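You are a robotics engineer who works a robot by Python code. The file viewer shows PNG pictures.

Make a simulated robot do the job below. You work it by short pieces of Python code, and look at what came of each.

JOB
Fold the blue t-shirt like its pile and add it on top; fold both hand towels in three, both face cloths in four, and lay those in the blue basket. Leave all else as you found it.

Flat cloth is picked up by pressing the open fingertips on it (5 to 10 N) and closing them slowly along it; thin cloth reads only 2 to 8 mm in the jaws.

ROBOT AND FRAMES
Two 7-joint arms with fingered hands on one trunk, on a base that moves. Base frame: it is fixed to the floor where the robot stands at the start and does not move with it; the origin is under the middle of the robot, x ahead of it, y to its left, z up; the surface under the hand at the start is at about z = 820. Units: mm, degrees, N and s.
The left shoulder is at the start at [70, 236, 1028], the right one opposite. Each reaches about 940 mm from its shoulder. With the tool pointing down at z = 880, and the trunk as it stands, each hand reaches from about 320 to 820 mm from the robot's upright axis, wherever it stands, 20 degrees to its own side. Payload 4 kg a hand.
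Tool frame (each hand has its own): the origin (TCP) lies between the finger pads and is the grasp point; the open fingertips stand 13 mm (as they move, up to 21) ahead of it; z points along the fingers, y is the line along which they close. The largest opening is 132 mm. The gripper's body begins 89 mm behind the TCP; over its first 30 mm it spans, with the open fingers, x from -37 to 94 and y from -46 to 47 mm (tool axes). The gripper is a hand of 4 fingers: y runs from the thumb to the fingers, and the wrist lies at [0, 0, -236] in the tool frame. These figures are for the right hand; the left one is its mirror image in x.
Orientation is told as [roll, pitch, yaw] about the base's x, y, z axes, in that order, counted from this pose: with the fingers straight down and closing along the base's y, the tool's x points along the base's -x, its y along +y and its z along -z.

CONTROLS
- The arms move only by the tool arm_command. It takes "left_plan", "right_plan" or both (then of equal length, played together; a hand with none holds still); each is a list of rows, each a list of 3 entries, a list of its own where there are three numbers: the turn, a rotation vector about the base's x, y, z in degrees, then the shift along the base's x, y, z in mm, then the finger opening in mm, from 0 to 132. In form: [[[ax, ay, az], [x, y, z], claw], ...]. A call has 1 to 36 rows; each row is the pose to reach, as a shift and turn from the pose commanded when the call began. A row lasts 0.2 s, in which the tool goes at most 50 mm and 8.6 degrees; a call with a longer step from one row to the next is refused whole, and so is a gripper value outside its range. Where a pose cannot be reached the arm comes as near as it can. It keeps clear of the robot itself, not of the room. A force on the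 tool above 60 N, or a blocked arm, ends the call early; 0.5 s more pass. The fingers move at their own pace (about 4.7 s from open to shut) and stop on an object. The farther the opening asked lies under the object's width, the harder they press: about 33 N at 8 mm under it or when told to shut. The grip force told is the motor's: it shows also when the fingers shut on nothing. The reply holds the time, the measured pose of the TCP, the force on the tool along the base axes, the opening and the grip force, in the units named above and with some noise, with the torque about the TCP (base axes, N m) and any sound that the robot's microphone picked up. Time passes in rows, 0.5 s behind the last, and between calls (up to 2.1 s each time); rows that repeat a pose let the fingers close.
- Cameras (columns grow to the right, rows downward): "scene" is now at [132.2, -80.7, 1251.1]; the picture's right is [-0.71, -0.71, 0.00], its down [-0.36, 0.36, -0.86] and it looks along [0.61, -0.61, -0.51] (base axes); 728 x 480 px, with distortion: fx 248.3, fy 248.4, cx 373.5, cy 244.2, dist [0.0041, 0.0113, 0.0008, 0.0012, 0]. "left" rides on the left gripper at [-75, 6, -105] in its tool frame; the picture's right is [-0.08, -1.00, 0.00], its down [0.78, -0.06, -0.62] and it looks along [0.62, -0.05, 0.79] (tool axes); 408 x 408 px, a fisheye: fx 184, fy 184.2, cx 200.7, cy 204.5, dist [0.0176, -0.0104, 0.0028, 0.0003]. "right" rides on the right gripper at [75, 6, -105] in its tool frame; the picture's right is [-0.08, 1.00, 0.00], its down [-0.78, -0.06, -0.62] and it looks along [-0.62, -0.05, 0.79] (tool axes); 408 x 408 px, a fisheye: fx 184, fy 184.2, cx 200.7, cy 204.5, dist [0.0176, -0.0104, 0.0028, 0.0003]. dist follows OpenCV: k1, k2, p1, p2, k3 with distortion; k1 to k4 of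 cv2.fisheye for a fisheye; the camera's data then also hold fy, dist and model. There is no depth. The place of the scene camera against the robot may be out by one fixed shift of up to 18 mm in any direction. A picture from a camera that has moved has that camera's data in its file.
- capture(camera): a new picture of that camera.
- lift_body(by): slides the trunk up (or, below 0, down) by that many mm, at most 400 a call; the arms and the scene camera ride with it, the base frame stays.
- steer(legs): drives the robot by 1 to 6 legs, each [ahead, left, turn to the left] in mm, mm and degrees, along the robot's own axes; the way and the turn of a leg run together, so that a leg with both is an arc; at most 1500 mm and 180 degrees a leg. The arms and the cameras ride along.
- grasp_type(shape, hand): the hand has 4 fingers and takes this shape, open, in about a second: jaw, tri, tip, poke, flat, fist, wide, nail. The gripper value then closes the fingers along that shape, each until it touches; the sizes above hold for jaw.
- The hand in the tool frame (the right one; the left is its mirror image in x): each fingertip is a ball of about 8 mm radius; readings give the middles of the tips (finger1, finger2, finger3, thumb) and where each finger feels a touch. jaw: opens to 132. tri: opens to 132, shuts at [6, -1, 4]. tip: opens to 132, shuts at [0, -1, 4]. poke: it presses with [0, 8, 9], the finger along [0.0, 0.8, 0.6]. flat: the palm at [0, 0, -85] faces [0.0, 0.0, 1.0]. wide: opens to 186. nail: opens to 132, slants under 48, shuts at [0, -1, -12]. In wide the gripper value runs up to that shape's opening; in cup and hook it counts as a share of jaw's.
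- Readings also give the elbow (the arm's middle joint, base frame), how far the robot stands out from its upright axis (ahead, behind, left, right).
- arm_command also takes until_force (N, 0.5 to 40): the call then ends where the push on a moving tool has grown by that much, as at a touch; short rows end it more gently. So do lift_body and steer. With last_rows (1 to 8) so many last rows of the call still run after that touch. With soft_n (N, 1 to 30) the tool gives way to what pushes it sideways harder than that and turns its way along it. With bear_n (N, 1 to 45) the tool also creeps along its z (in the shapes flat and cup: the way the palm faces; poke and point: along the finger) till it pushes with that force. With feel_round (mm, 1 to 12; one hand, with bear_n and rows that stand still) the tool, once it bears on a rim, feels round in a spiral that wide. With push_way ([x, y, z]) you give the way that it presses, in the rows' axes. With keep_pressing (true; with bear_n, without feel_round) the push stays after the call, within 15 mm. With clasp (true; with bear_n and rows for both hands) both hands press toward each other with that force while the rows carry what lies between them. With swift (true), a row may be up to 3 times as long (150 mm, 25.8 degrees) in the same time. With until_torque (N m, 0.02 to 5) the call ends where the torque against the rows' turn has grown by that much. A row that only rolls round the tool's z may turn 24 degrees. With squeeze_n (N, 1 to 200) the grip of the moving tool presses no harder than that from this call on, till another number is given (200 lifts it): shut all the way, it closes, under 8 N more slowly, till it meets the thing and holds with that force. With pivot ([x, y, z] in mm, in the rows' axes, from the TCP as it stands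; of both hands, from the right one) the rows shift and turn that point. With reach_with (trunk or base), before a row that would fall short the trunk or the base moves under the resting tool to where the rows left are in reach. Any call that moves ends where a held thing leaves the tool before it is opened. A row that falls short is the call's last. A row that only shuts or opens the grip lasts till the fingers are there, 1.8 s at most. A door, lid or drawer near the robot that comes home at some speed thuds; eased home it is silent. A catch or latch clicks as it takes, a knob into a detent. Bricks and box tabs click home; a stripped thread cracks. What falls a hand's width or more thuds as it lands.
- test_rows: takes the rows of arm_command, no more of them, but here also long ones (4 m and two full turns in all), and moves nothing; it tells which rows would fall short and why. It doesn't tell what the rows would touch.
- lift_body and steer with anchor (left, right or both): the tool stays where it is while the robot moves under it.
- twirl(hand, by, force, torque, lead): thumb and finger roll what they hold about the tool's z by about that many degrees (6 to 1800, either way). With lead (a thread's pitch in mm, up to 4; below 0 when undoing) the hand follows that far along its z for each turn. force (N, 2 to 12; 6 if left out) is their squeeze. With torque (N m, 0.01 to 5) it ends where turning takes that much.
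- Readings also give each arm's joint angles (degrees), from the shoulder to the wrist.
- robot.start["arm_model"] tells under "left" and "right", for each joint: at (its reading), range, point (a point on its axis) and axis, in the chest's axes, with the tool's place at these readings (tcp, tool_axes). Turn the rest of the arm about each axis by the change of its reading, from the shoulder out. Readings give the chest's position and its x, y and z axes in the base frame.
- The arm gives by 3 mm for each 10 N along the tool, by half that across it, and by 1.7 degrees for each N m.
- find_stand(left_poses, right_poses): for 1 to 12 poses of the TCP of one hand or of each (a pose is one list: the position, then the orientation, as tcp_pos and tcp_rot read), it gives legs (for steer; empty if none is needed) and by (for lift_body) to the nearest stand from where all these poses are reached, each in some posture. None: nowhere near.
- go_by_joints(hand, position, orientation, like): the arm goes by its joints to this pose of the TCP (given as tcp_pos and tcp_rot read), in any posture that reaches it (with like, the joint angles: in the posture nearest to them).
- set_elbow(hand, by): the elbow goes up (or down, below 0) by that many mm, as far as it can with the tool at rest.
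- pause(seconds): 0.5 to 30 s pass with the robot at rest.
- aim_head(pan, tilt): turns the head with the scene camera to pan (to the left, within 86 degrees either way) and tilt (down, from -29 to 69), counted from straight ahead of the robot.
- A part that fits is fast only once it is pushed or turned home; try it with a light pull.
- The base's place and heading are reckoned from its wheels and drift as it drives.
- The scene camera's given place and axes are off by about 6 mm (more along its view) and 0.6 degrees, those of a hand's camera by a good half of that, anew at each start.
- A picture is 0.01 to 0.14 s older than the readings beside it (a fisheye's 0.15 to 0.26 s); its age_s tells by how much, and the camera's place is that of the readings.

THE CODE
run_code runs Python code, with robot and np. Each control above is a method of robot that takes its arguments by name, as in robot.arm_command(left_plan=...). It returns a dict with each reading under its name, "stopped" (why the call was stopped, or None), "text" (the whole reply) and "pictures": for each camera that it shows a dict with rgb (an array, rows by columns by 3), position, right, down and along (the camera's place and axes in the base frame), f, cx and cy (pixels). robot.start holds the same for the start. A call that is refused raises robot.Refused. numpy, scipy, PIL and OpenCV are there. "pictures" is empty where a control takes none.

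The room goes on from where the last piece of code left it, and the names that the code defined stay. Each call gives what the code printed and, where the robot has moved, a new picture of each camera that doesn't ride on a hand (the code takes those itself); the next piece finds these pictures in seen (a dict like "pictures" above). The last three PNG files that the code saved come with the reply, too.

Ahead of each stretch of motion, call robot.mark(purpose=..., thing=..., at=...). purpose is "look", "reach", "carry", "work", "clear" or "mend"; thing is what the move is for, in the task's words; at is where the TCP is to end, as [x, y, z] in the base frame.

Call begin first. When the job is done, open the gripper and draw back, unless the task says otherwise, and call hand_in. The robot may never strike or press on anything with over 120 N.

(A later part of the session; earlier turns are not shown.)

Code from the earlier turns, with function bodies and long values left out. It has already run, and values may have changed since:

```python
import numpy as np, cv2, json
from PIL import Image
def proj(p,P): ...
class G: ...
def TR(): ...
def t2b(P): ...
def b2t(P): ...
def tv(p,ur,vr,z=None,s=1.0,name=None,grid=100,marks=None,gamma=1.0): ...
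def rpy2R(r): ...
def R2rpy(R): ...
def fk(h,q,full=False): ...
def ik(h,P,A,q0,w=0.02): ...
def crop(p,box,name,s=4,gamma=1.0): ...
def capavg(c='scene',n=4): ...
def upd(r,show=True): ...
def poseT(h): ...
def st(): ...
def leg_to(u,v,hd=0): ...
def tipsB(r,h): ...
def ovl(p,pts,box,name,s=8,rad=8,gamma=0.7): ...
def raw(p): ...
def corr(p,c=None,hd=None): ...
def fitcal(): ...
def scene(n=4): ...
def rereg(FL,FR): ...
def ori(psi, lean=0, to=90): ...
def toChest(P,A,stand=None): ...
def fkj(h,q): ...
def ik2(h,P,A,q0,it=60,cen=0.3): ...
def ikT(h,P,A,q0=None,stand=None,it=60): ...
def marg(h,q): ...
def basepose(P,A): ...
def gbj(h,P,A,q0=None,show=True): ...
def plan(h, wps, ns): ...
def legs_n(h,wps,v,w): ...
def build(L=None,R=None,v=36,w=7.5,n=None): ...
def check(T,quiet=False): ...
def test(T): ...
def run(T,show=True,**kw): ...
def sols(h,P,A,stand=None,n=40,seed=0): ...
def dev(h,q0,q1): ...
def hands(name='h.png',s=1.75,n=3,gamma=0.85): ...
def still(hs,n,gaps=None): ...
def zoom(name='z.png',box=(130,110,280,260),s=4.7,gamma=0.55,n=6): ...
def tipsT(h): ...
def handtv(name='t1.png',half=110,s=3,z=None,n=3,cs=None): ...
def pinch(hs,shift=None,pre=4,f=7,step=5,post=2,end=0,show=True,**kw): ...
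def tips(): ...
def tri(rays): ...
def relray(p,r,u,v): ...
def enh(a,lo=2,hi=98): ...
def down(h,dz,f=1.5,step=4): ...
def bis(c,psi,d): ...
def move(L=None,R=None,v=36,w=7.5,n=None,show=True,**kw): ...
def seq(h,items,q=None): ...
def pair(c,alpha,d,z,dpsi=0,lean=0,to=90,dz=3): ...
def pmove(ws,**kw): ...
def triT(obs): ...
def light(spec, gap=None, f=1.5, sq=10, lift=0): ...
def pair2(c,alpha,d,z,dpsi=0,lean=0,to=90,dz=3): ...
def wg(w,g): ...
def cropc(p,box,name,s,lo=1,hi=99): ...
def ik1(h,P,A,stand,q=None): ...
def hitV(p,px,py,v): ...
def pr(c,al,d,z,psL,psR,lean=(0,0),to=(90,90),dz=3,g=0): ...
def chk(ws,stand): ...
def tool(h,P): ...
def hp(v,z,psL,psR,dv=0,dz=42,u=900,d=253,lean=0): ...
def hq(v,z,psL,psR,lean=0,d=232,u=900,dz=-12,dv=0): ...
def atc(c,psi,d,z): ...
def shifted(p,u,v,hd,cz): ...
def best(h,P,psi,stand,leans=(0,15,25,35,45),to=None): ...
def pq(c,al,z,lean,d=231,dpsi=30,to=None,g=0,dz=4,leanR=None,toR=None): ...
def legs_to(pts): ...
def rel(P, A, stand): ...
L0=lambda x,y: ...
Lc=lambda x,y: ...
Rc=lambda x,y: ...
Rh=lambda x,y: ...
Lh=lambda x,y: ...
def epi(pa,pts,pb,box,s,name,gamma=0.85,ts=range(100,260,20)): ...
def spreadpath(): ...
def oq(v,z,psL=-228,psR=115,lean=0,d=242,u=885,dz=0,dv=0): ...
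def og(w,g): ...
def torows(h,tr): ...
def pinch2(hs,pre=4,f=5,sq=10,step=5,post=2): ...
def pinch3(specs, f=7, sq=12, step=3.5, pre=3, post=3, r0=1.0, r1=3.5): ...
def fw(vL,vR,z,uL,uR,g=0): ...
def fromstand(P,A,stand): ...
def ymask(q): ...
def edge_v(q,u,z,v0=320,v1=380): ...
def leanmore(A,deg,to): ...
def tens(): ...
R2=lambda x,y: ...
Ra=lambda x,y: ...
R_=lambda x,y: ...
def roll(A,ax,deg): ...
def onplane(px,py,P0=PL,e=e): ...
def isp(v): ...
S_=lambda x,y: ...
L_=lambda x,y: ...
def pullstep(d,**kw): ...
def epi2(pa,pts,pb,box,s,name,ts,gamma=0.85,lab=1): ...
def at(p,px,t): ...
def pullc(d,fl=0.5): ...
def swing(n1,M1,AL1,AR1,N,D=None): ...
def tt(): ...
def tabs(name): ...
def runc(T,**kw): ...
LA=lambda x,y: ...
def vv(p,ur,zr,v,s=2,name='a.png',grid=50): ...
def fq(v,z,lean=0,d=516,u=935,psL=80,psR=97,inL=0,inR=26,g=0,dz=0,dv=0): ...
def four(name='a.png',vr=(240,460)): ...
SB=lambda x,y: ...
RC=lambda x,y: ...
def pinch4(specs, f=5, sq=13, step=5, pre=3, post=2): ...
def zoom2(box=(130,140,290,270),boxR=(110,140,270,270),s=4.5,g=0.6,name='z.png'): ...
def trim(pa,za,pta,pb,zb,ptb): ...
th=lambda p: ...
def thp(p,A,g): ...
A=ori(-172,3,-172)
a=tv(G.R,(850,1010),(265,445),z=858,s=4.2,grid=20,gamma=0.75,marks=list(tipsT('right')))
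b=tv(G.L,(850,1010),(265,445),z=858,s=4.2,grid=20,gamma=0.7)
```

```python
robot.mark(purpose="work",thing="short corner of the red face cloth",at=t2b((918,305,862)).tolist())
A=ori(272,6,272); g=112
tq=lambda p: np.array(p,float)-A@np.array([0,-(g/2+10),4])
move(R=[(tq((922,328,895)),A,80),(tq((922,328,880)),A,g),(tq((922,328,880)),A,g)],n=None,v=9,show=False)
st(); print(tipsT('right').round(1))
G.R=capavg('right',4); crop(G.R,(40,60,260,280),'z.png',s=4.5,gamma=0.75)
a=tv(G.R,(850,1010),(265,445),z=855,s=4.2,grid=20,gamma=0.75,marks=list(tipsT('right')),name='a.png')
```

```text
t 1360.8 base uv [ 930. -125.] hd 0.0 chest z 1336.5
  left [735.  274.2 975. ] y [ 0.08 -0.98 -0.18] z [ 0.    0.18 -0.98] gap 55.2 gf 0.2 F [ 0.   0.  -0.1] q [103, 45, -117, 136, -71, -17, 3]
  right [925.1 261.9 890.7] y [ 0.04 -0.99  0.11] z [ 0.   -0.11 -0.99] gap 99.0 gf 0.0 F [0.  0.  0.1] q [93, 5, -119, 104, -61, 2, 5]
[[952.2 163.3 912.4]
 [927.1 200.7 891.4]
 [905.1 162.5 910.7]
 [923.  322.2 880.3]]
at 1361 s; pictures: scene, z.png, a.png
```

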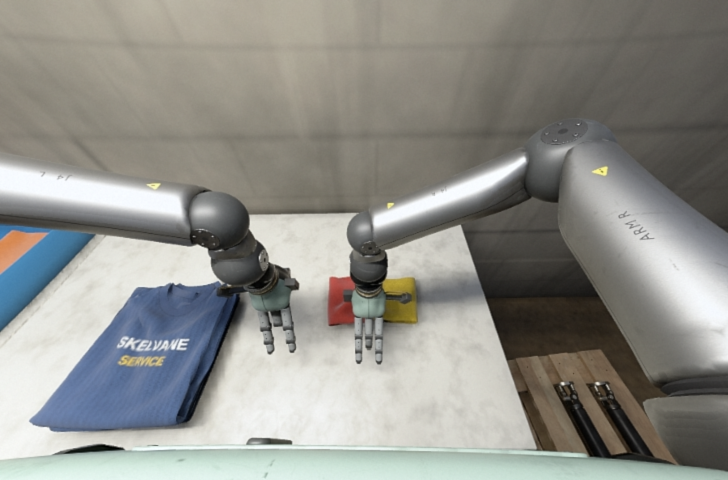

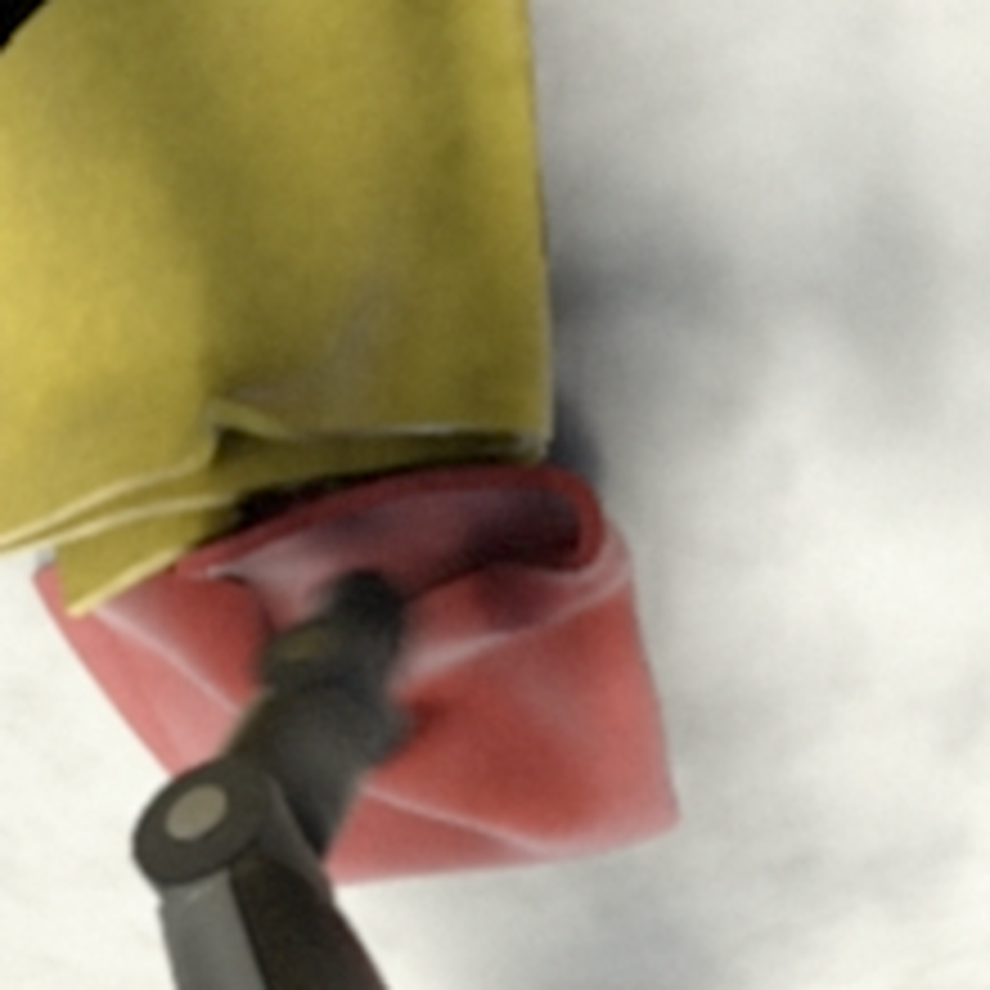

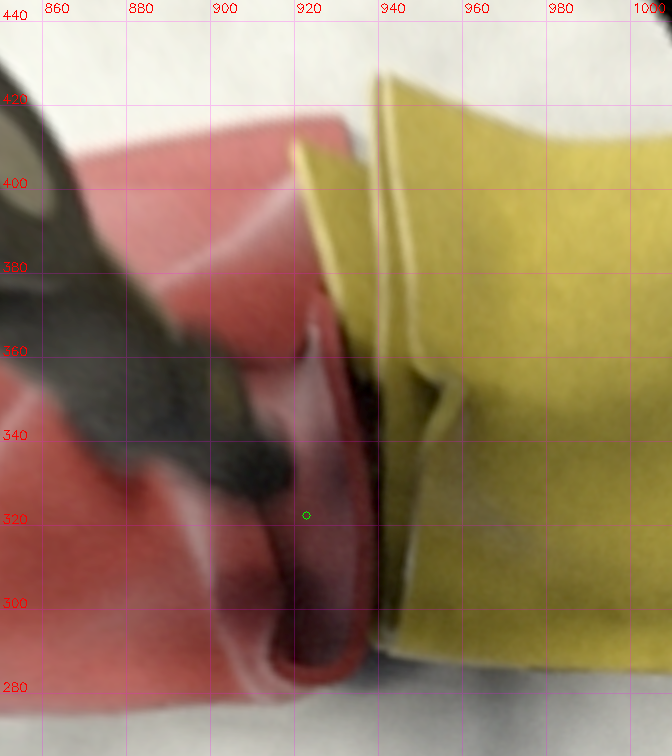

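```python
move(R=[(tq((921,326,865)),A,g),(tq((921,326,851)),A,g),(tq((920,350,851)),A,g)],v=8,show=False)
st(); print(tipsT('right').round(1))
G.R=capavg('right',4); G.L=capavg('left',4)
a=tv(G.R,(850,1010),(265,445),z=855,s=4.2,grid=20,gamma=0.75,marks=list(tipsT('right'))); b=tv(G.L,(850,1010),(265,445),z=855,s=4.2,grid=20,gamma=0.7)
Image.fromarray(np.hstack([a,b])).save('a.png')
```

```text
t 1363.2 base uv [ 930. -125.] hd 0.0 chest z 1336.5
  left [735.1 274.3 974.9] y [ 0.08 -0.98 -0.18] z [ 0.    0.18 -0.98] gap 55.2 gf 0.0 F [-0.1 -0.1 -0.1] q [103, 45, -117, 136, -71, -17, 3]
  right [922.2 285.5 862.2] y [ 0.04 -0.99  0.1 ] z [ 0.   -0.1  -0.99] gap 112.6 gf 0.0 F [ 0.1 -0.8  0.7] q [90, 4, -121, 97, -59, 2, 0]
[[949.2 186.7 883.2]
 [923.6 221.6 864.1]
 [902.1 185.9 881.5]
 [920.5 349.7 852.2]]
at 1363 s; pictures: scene, a.png
```

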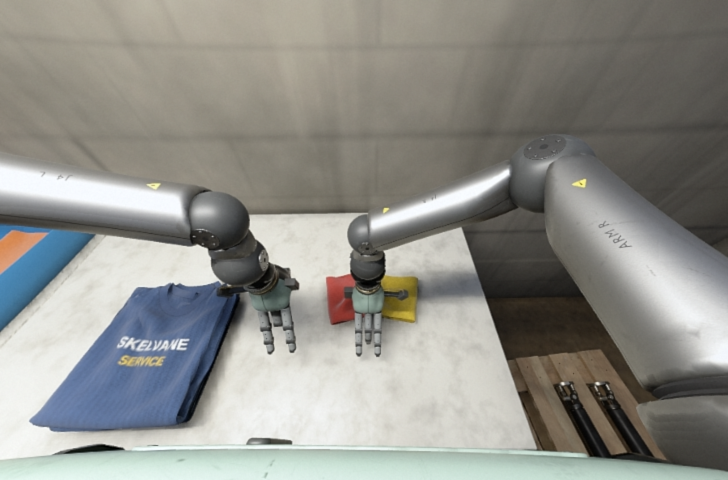

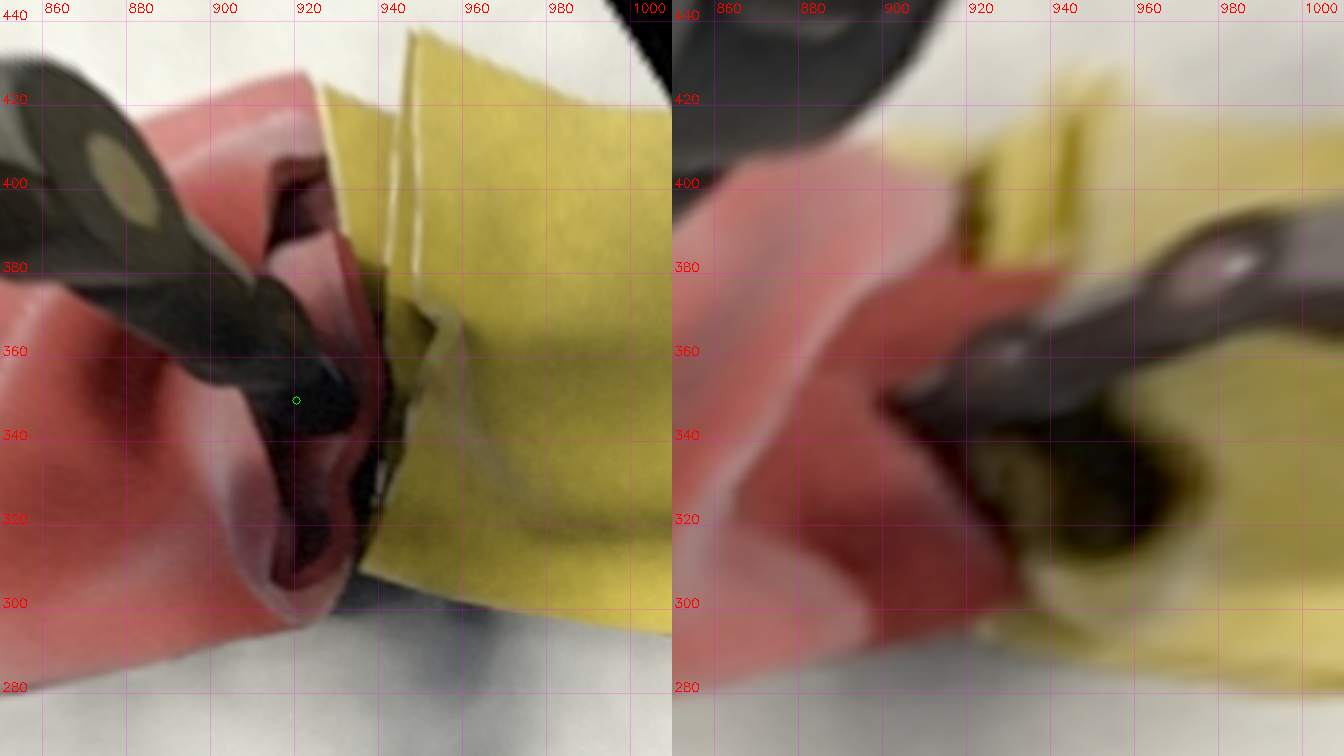

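```python
robot.mark(purpose="reach",thing="outer creases of both folded face cloths",at=t2b((810,350,915)).tolist())
P,_=poseT('right')
move(L=[((738,280,975),ori(-72,10,60),56),((765,320,950),ori(-30,12,0),58),((800,350,915),ori(8,14,8),58)],R=[(P+[0,0,38],A,104),((1000,320,930),ori(222,10,222),80),((1060,352,915),ori(176,14,176),58)],v=24,w=8.3)
G.S=scene(6); G.L=capavg('left',6); G.R=capavg('right',6)
crop(G.S,(310,255,430,340),'s.png',s=10,gamma=0.8)
a=tv(G.L,(750,950),(255,475),z=838,s=3.5,grid=20,gamma=0.7,marks=list(tipsT('left'))); b=tv(G.R,(915,1115),(255,475),z=838,s=3.5,grid=20,gamma=0.85,marks=list(tipsT('right')))
Image.fromarray(np.hstack([a,b])).save('a.png'); hands('h.png')
```

```text
t 1366.8 base uv [ 930. -125.] hd 0.0 chest z 1338.1
  left [800.8 350.3 915.5] y [0.96 0.14 0.24] z [ 0.24  0.03 -0.97] gap 56.5 gf 0.0 F [-0.1 -0.4  0.1] q [87, 43, -108, 110, -58, -5, 73]
  right [1060.5  351.2  914.2] y [-0.97  0.07  0.24] z [-0.24  0.01 -0.97] gap 55.7 gf 0.1 F [ 0.2 -0.6  0. ] q [88, 41, -109, 109, -58, -4, 69]
at 1367 s; pictures: scene, s.png, a.png, h.png
```

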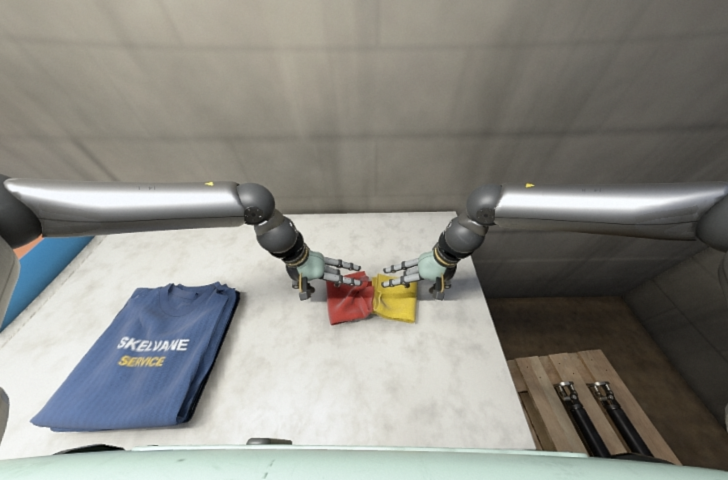

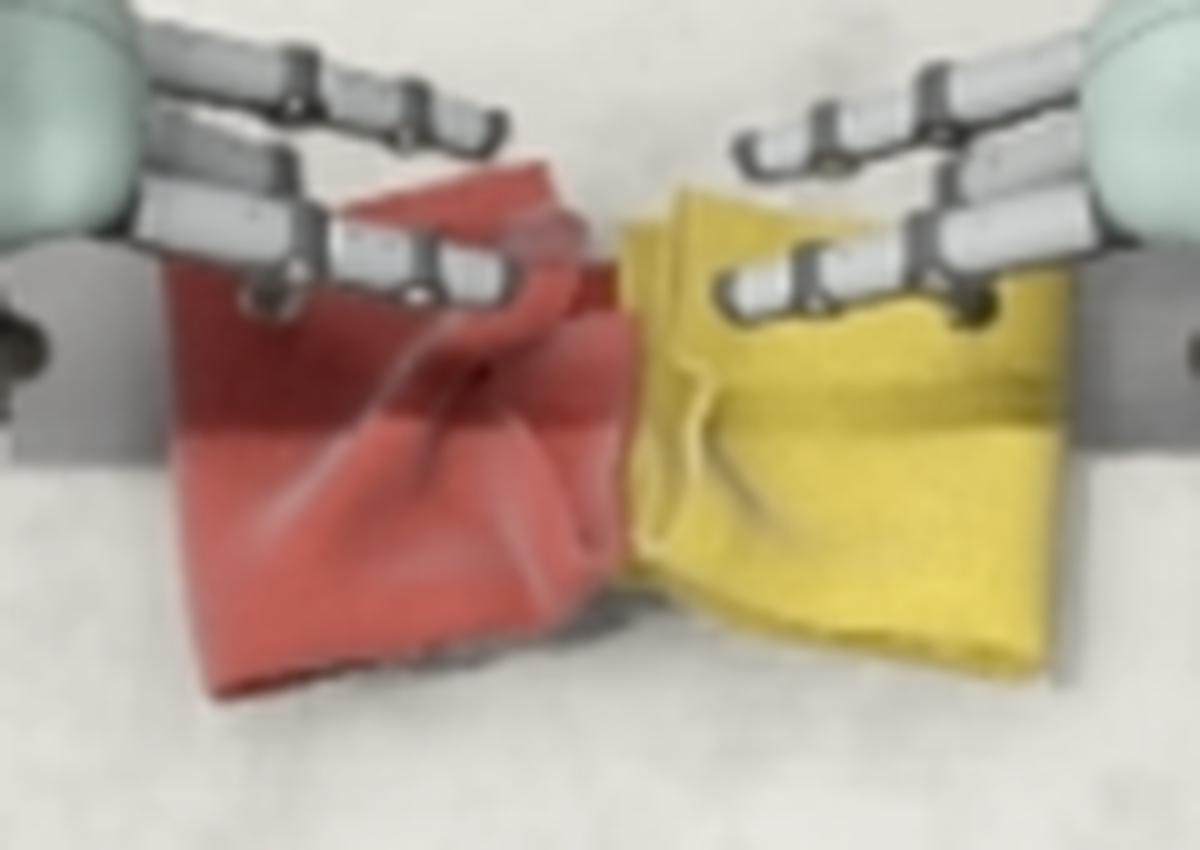

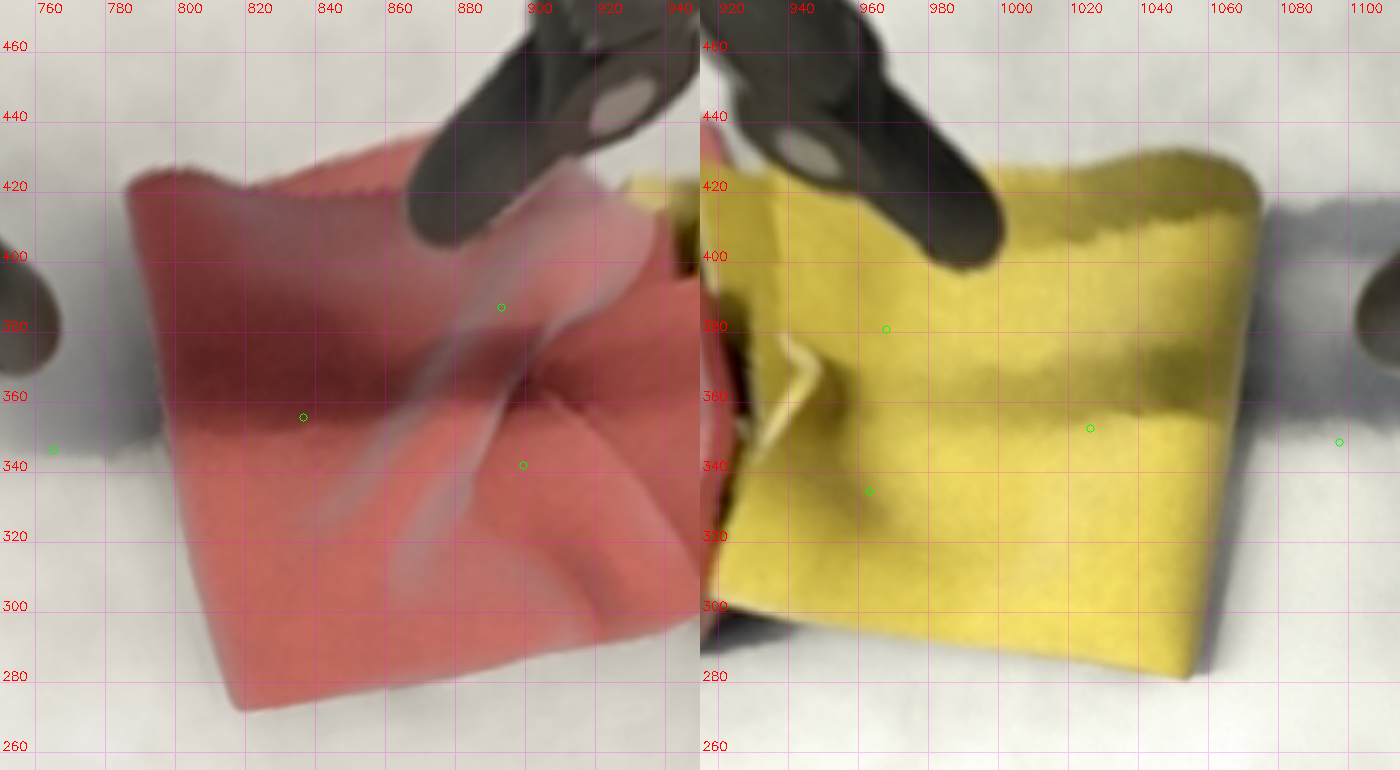

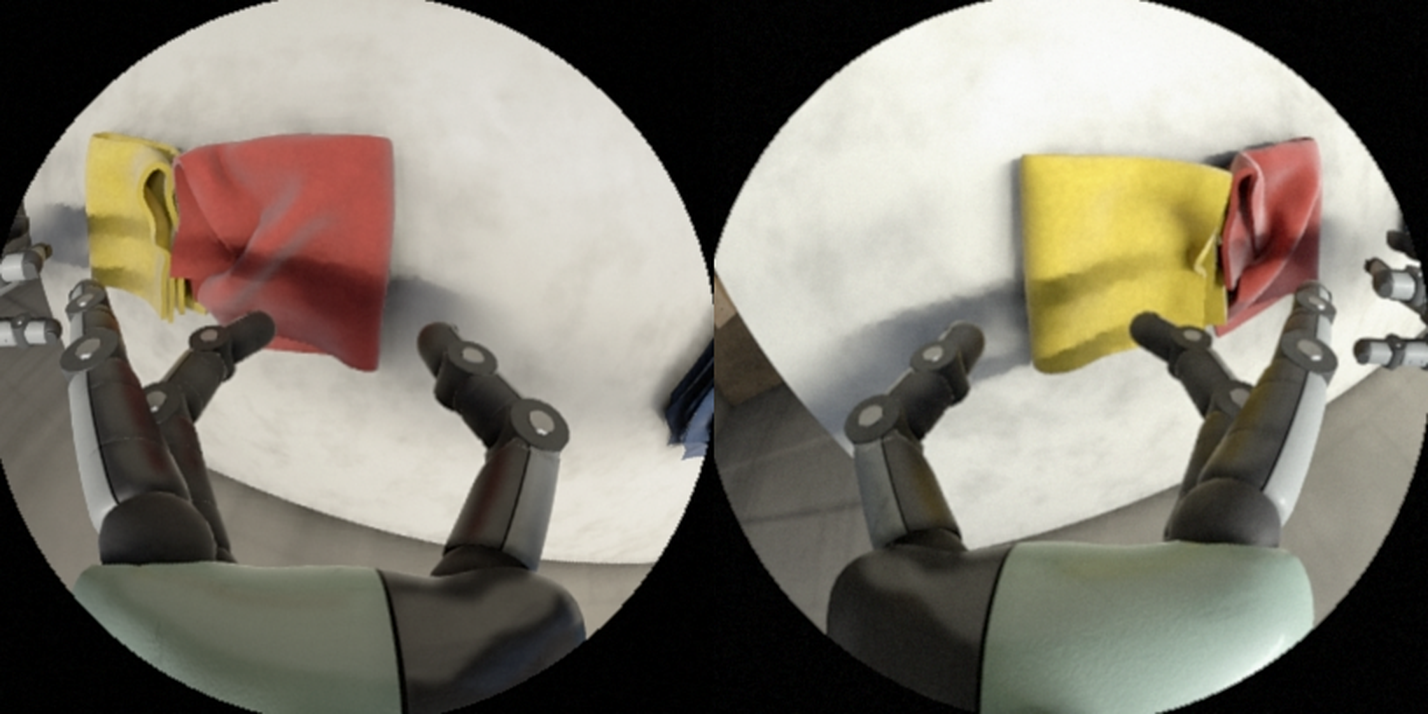

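```python
def hq(c,al,d,z,rl=14,pt=20,g=0,dz=3,dL=0,dR=0,rlR=None):
    e=np.array([np.cos(np.radians(al)),np.sin(np.radians(al))])*d/2
    return (((*(np.array(c)-e),z),leanmore(ori(al+dL,rl,al+dL),pt,al+90),g),((*(np.array(c)+e),z+dz),leanmore(ori(al+180+dR,rl if rlR is None else rlR,al+180+dR),pt,al+90),g))
for stand in [(342,-112,57,1300),(300,-112,55,1300),(300,-112,55,1220),(280,-112,50,1260)]:
    print('stand',stand)
    chk([hq((-170,440),88,170,1040,rl=25),hq((-182,440),88,200,930,rl=16),hq((-182,440),88,215,885,rl=10)],stand)
```

```text
stand (342, -112, 57, 1300)
   left (342, -112, 57, 1300) [-173.  355. 1040.] err 0 0 m 22 [100, -1, -105, 70, -59, -9, 98]
   left (342, -112, 57, 1300) [-185.  340.  930.] err 0 0 m 15 [89, -8, -108, 54, -60, -12, 91]
   left (342, -112, 57, 1300) [-186.  333.  885.] err 0 0 m 8 [82, -15, -105, 38, -64, -14, 83]
   right (342, -112, 57, 1300) [-167.  525. 1043.] err 3 1 m 1 [92, 14, -146, 14, -19, 82, 24]
   right (342, -112, 57, 1300) [-179.  540.  933.] err 8 1 m 1 [81, 10, -146, 7, -18, 70, 23]
   right (342, -112, 57, 1300) [-178.  547.  888.] err 6 1 m 1 [80, 11, -146, 11, -19, 59, 22]
stand (300, -112, 55, 1300)
   left (300, -112, 55, 1300) [-173.  355. 1040.] err 0 0 m 23 [102, 0, -106, 78, -60, -11, 107]
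   left (300, -112, 55, 1300) [-185.  340.  930.] err 0 0 m 17 [91, -6, -110, 64, -62, -13, 101]
   left (300, -112, 55, 1300) [-186.  333.  885.] err 0 0 m 11 [84, -12, -108, 51, -66, -15, 95]
   right (300, -112, 55, 1300) [-167.  525. 1043.] err 0 0 m 5 [98, 18, -142, 28, -35, 75, 10]
   right (300, -112, 55, 1300) [-179.  540.  933.] err 0 0 m 7 [87, 15, -140, 22, -31, 62, 10]
   right (300, -112, 55, 1300) [-178.  547.  888.] err 0 0 m 12 [84, 15, -135, 23, -35, 50, 5]
stand (300, -112, 55, 1220)
   left (300, -112, 55, 1220) [-173.  355. 1040.] err 0 0 m 22 [114, -1, -108, 78, -61, -1, 111]
   left (300, -112, 55, 1220) [-185.  340.  930.] err 0 0 m 16 [104, -7, -114, 70, -62, -2, 109]
   left (300, -112, 55, 1220) [-186.  333.  885.] err 0 0 m 11 [98, -12, -115, 60, -66, -2, 105]
   right (300, -112, 55, 1220) [-167.  525. 1043.] err 0 0 m 1 [106, 17, -146, 29, -36, 81, 12]
   right (300, -112, 55, 1220) [-179.  540.  933.] err 0 0 m 10 [97, 17, -137, 28, -43, 62, 3]
   right (300, -112, 55, 1220) [-178.  547.  888.] err 0 0 m 19 [93, 18, -128, 31, -49, 46, -3]
stand (280, -112, 50, 1260)
   left (280, -112, 50, 1260) [-173.  355. 1040.] err 0 0 m 23 [111, 5, -110, 87, -61, -7, 117]
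   left (280, -112, 50, 1260) [-185.  340.  930.] err 0 0 m 22 [101, -1, -115, 77, -62, -9, 114]
   left (280, -112, 50, 1260) [-186.  333.  885.] err 0 0 m 17 [95, -6, -116, 67, -65, -7, 111]
   right (280, -112, 50, 1260) [-167.  525. 1043.] err 0 0 m 2 [102, 13, -145, 27, -29, 79, 15]
   right (280, -112, 50, 1260) [-179.  540.  933.] err 0 0 m 6 [92, 11, -141, 24, -33, 64, 9]
   right (280, -112, 50, 1260) [-178.  547.  888.] err 0 0 m 13 [88, 11, -134, 25, -39, 51, 3]
at 1367 s; pictures: none, as the robot has not moved
```

```python
for stand,al in [((290,-112,60,1260),84),((280,-112,58,1260),84),((300,-112,62,1260),80),((270,-115,58,1280),88)]:
    print('stand',stand,al)
    chk([hq((-120,400),al,180,1030,rl=20,pt=22),hq((-180,435),al,190,950,rl=18,pt=22),hq((-180,435),al,210,885,rl=10,pt=22),hq((-180,435),al,245,885,rl=10,pt=22)],stand)
```

```text
stand (290, -112, 60, 1260) 84
   left (290, -112, 60, 1260) [-129.  310. 1030.] err 0 0 m 16 [113, -7, -109, 87, -62, -5, 116]
   left (290, -112, 60, 1260) [-190.  341.  950.] err 0 0 m 13 [98, -10, -109, 67, -60, -9, 99]
   left (290, -112, 60, 1260) [-191.  331.  885.] err 0 0 m 6 [88, -17, -107, 51, -67, -13, 91]
   left (290, -112, 60, 1260) [-193.  313.  885.] err 0 0 m 10 [89, -13, -108, 58, -67, -14, 94]
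   right (290, -112, 60, 1260) [-111.  490. 1033.] err 0 0 m 24 [110, 52, -116, 76, -60, 34, 4]
   right (290, -112, 60, 1260) [-170.  529.  953.] err 0 0 m 30 [97, 38, -117, 51, -53, 39, -2]
   right (290, -112, 60, 1260) [-169.  539.  888.] err 0 0 m 34 [90, 39, -112, 54, -50, 25, -2]
   right (290, -112, 60, 1260) [-167.  557.  888.] err 0 0 m 33 [89, 38, -112, 48, -51, 28, -5]
stand (280, -112, 58, 1260) 84
   left (280, -112, 58, 1260) [-129.  310. 1030.] err 0 0 m 17 [114, -6, -110, 90, -62, -5, 119]
   left (280, -112, 58, 1260) [-190.  341.  950.] err 0 0 m 15 [99, -8, -111, 71, -60, -9, 103]
   left (280, -112, 58, 1260) [-191.  331.  885.] err 0 0 m 8 [90, -15, -110, 57, -67, -12, 97]
   left (280, -112, 58, 1260) [-193.  313.  885.] err 0 0 m 12 [91, -11, -110, 63, -67, -13, 100]
   right (280, -112, 58, 1260) [-111.  490. 1033.] err 0 0 m 25 [110, 50, -116, 76, -59, 35, 4]
   right (280, -112, 58, 1260) [-170.  529.  953.] err 0 0 m 29 [97, 36, -118, 51, -53, 40, -2]
   right (280, -112, 58, 1260) [-169.  539.  888.] err 0 0 m 34 [90, 37, -112, 54, -50, 25, -2]
   right (280, -112, 58, 1260) [-167.  557.  888.] err 0 0 m 33 [90, 36, -113, 48, -51, 28, -5]
stand (300, -112, 62, 1260) 80
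   left (300, -112, 62, 1260) [-136.  311. 1030.] err 0 0 m 16 [110, -7, -107, 84, -61, -5, 107]
   left (300, -112, 62, 1260) [-196.  341.  950.] err 0 0 m 12 [96, -11, -108, 63, -59, -8, 90]
   left (300, -112, 62, 1260) [-198.  332.  885.] err 0 0 m 5 [86, -18, -105, 46, -65, -14, 81]
   left (300, -112, 62, 1260) [-201.  314.  885.] err 0 0 m 9 [87, -14, -104, 53, -66, -16, 83]
   right (300, -112, 62, 1260) [-104.  489. 1033.] err 0 0 m 24 [110, 57, -114, 80, -60, 30, 9]
   right (300, -112, 62, 1260) [-164.  529.  953.] err 0 0 m 31 [98, 43, -115, 56, -53, 34, 2]
   right (300, -112, 62, 1260) [-162.  538.  888.] err 0 0 m 34 [90, 44, -111, 59, -50, 20, 3]
   right (300, -112, 62, 1260) [-159.  556.  888.] err 0 0 m 33 [89, 43, -110, 54, -51, 23, 0]
stand (270, -115, 58, 1280) 88
   left (270, -115, 58, 1280) [-123.  310. 1030.] err 0 0 m 13 [112, -10, -110, 89, -64, -7, 125]
   left (270, -115, 58, 1280) [-183.  340.  950.] err 0 0 m 12 [97, -11, -110, 69, -63, -13, 108]
   left (270, -115, 58, 1280) [-184.  330.  885.] err 0 0 m 5 [86, -18, -108, 52, -69, -17, 99]
   left (270, -115, 58, 1280) [-184.  313.  885.] err 0 0 m 9 [87, -14, -108, 59, -69, -17, 103]
   right (270, -115, 58, 1280) [-117.  490. 1033.] err 0 0 m 25 [108, 49, -117, 73, -59, 37, -2]
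   right (270, -115, 58, 1280) [-177.  530.  953.] err 0 0 m 27 [95, 33, -120, 44, -52, 44, -8]
   right (270, -115, 58, 1280) [-176.  540.  888.] err 0 0 m 34 [88, 35, -113, 49, -49, 28, -8]
   right (270, -115, 58, 1280) [-176.  557.  888.] err 0 0 m 32 [87, 33, -115, 41, -50, 33, -10]
at 1367 s; pictures: none, as the robot has not moved
```

```python
def hA(psi,rl,pt=22,to=90): return leanmore(ori(psi,rl,psi),pt,to)
def thq(p,A,g): return np.array(p,float)-A@np.array([0,-(g/2+9.5),3.7])
AL=hA(10,13); AR=hA(183,13); g=52
robot.mark(purpose="reach",thing="outer creases of both folded face cloths",at=t2b(thq((787,344,832),AL,g)).tolist())
move(L=[(thq((784,344,865),AL,g),AL,g),(thq((786,344,840),AL,g),AL,g)],R=[(thq((1081,348,868),AR,g),AR,g),(thq((1079,348,843),AR,g),AR,g)],v=14)
for h in ('left','right'): print(h,tipsT(h).round(1))
G.S=scene(4); hands('h.png',gamma=0.75); crop(G.S,(290,240,460,350),'s.png',s=8,gamma=0.8)
```

```text
t 1368.5 base uv [ 930. -125.] hd 0.0 chest z 1336.9
  left [819.7 344.8 852.9] y [0.96 0.07 0.27] z [ 0.22  0.39 -0.89] gap 52.1 gf 0.0 F [0.  0.2 0.1] q [76, 43, -115, 118, -36, -41, 64]
  right [1044.7  342.2  852.6] y [-0.97 -0.13  0.19] z [-0.23  0.36 -0.91] gap 51.9 gf 0.0 F [ 0.2 -0.7  0. ] q [77, 42, -115, 117, -39, -37, 53]
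left [[919.1 327.2 883. ]
 [853.2 348.7 858.3]
 [911.6 367.4 900.6]
 [785.3 343.7 840. ]]
right [[ 949.3  302.8  874.2]
 [1010.8  338.7  853.8]
 [ 949.   347.4  887.8]
 [1078.5  348.1  841.2]]
at 1369 s; pictures: scene, h.png, s.png
```

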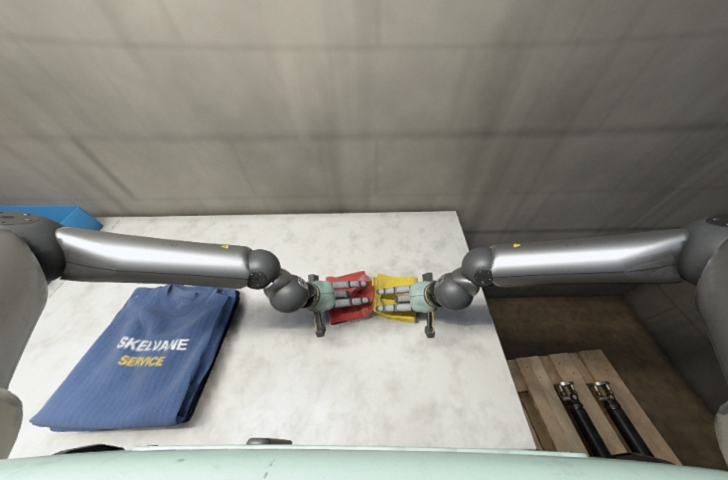

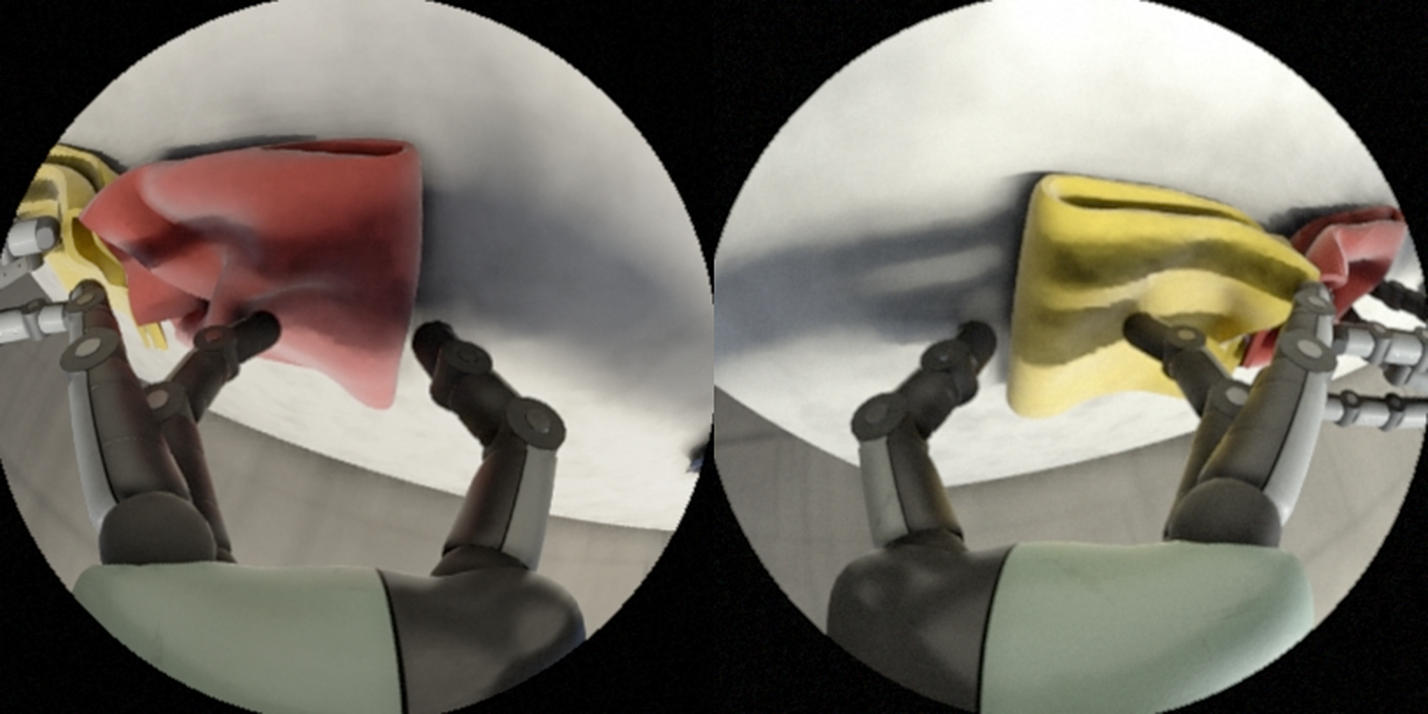

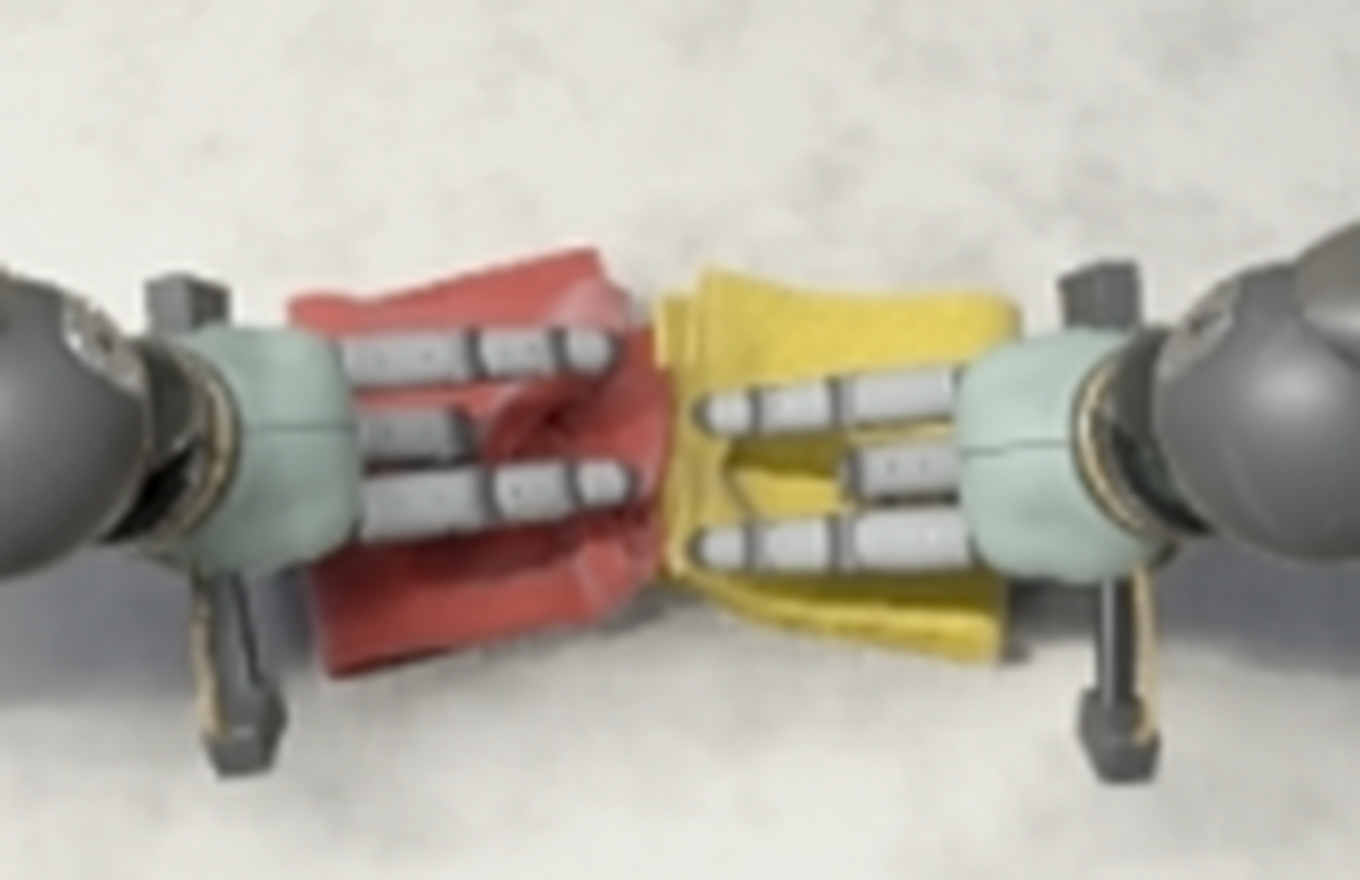

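```python
AL=hA(10,10.5); AR=hA(183,14)
move(L=[(thq((788,344,832),AL,g),AL,g)],R=[(thq((1076,348,836),AR,g),AR,g)],v=5,show=False)
r=run({h:[(*poseT(h),g)]*4 for h in ('left','right')},True,bear_n=6,push_way=[0,0,-1])
for h in ('left','right'): print(h,tipsT(h).round(1),(TR().T@np.array(r[h+'_wrist_torque'])).round(2))
hands('h.png',gamma=0.75)
```

```text
t 1370.7 base uv [ 930. -125.] hd 0.0 chest z 1336.6
  left [821.  346.2 840.5] y [0.97 0.09 0.23] z [ 0.18  0.4  -0.9 ] gap 51.9 gf 0.0 F [-0.9 -0.4  7.1] q [75, 40, -115, 116, -39, -43, 67]
  right [1043.8  342.2  845. ] y [-0.97 -0.14  0.2 ] z [-0.23  0.36 -0.9 ] gap 52.1 gf 0.1 F [ 1.1 -0.5  6. ] q [77, 42, -117, 116, -36, -37, 51]
   > left_touch: [-, -, -, [-6.5, -38.3, 13.6]]
   > right_touch: [-, -, -, [5.6, -39.9, 14.2]]
left [[922.  330.5 866.2]
 [854.6 350.8 844.5]
 [914.4 370.4 884.4]
 [787.4 343.5 830.4]] [-0.04  0.25 -0.01]
right [[ 948.8  302.1  867. ]
 [1010.   338.5  846.4]
 [ 948.3  346.7  880.7]
 [1076.3  348.5  835.7]] [ 0.09 -0.13  0.02]
at 1371 s; pictures: scene, h.png
```

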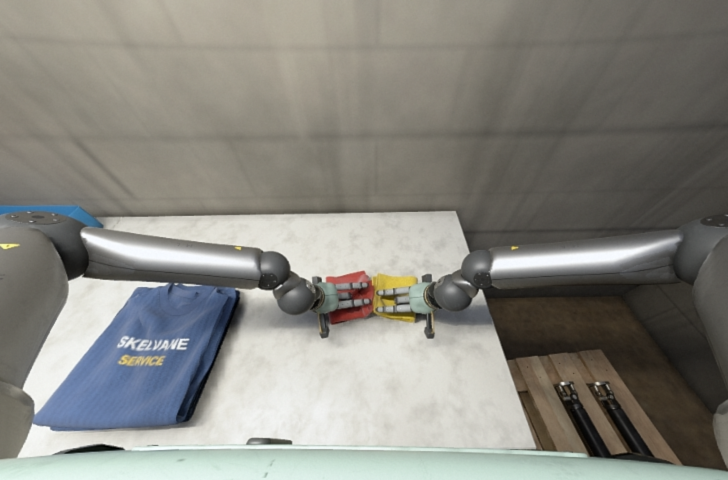

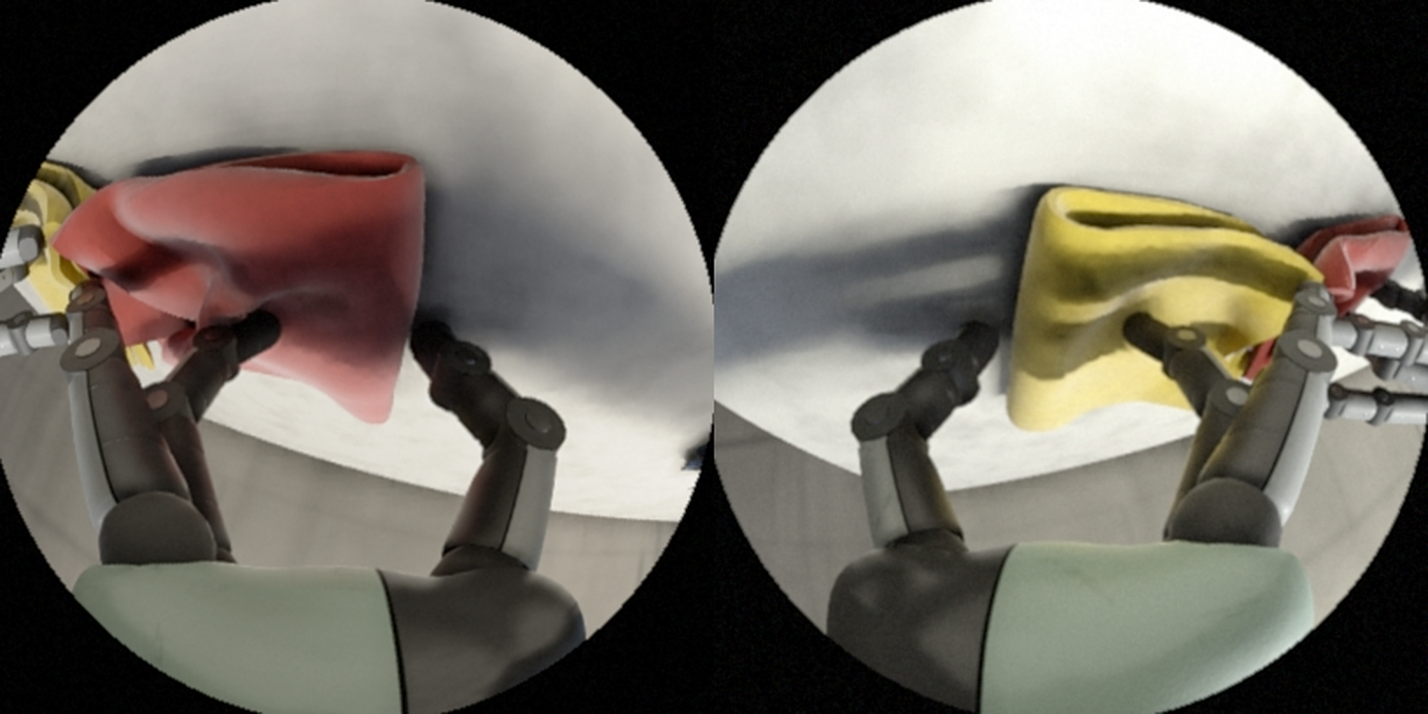

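```python
def close5(specs,f=5,sq=15,step=4.5,post=2):
    # specs {h:(psi,rl0,rl1,shift)}
    for k in range(4):
        g0={h:(G.gap[h] if k==0 else max(G.r[h+'_finger_gap'],5)) for h in specs}
        n=int(np.ceil(max(g0.values())/step)); T={}
        for h,(psi,r0,r1,s) in specs.items():
            P,_=poseT(h); e=np.array([np.cos(np.radians(psi)),np.sin(np.radians(psi)),0])*s*(k==0)
            fr=lambda i: min(1,(i+1)/(0.7*n))
            T[h]=[(P+e*fr(i),hA(psi,r0+(r1-r0)*fr(i) if k==0 else r1),g0[h]*(1-(i+1)/n)) for i in range(n)]+[(P+e,hA(psi,r1),0)]*post
        r=run(T,False,bear_n=f,squeeze_n=sq,push_way=[0,0,-1])
        if not r['stopped']: break
        print('stopped:',r['stopped'],[r[h+'_finger_gap'] for h in specs])
    st(); return r
r=close5({'left':(10,10.5,15,9),'right':(183,14,19,8)})
for h in ('left','right'): print(h,tipsT(h).round(1))
G.S=scene(4); hands('h.png',gamma=0.75); crop(G.S,(290,240,460,350),'s.png',s=8,gamma=0.8)
```

```text
t 1374.1 base uv [ 930. -125.] hd 0.0 chest z 1336.6
  left [830.2 347.  835.9] y [0.95 0.06 0.31] z [ 0.26  0.4  -0.88] gap 15.6 gf 15.2 F [-0.8 -0.9  5.6] q [73, 43, -116, 115, -29, -40, 58]
  right [1034.8  341.1  841.2] y [-0.94 -0.17  0.29] z [-0.33  0.33 -0.88] gap 15.4 gf 15.0 F [ 0.5 -0.5  4.9] q [75, 45, -117, 115, -28, -31, 44]
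   > left_touch: [-, -, -, [-7.0, -16.4, 13.6]]
left [[911.1 332.  849.7]
 [840.5 349.  835.8]
 [900.5 373.3 864.6]
 [817.6 346.3 829.4]]
right [[ 952.9  304.4  859.9]
 [1023.8  340.7  841.5]
 [ 959.   350.5  869.2]
 [1047.3  344.   835.3]]
at 1374 s; pictures: scene, h.png, s.png
```

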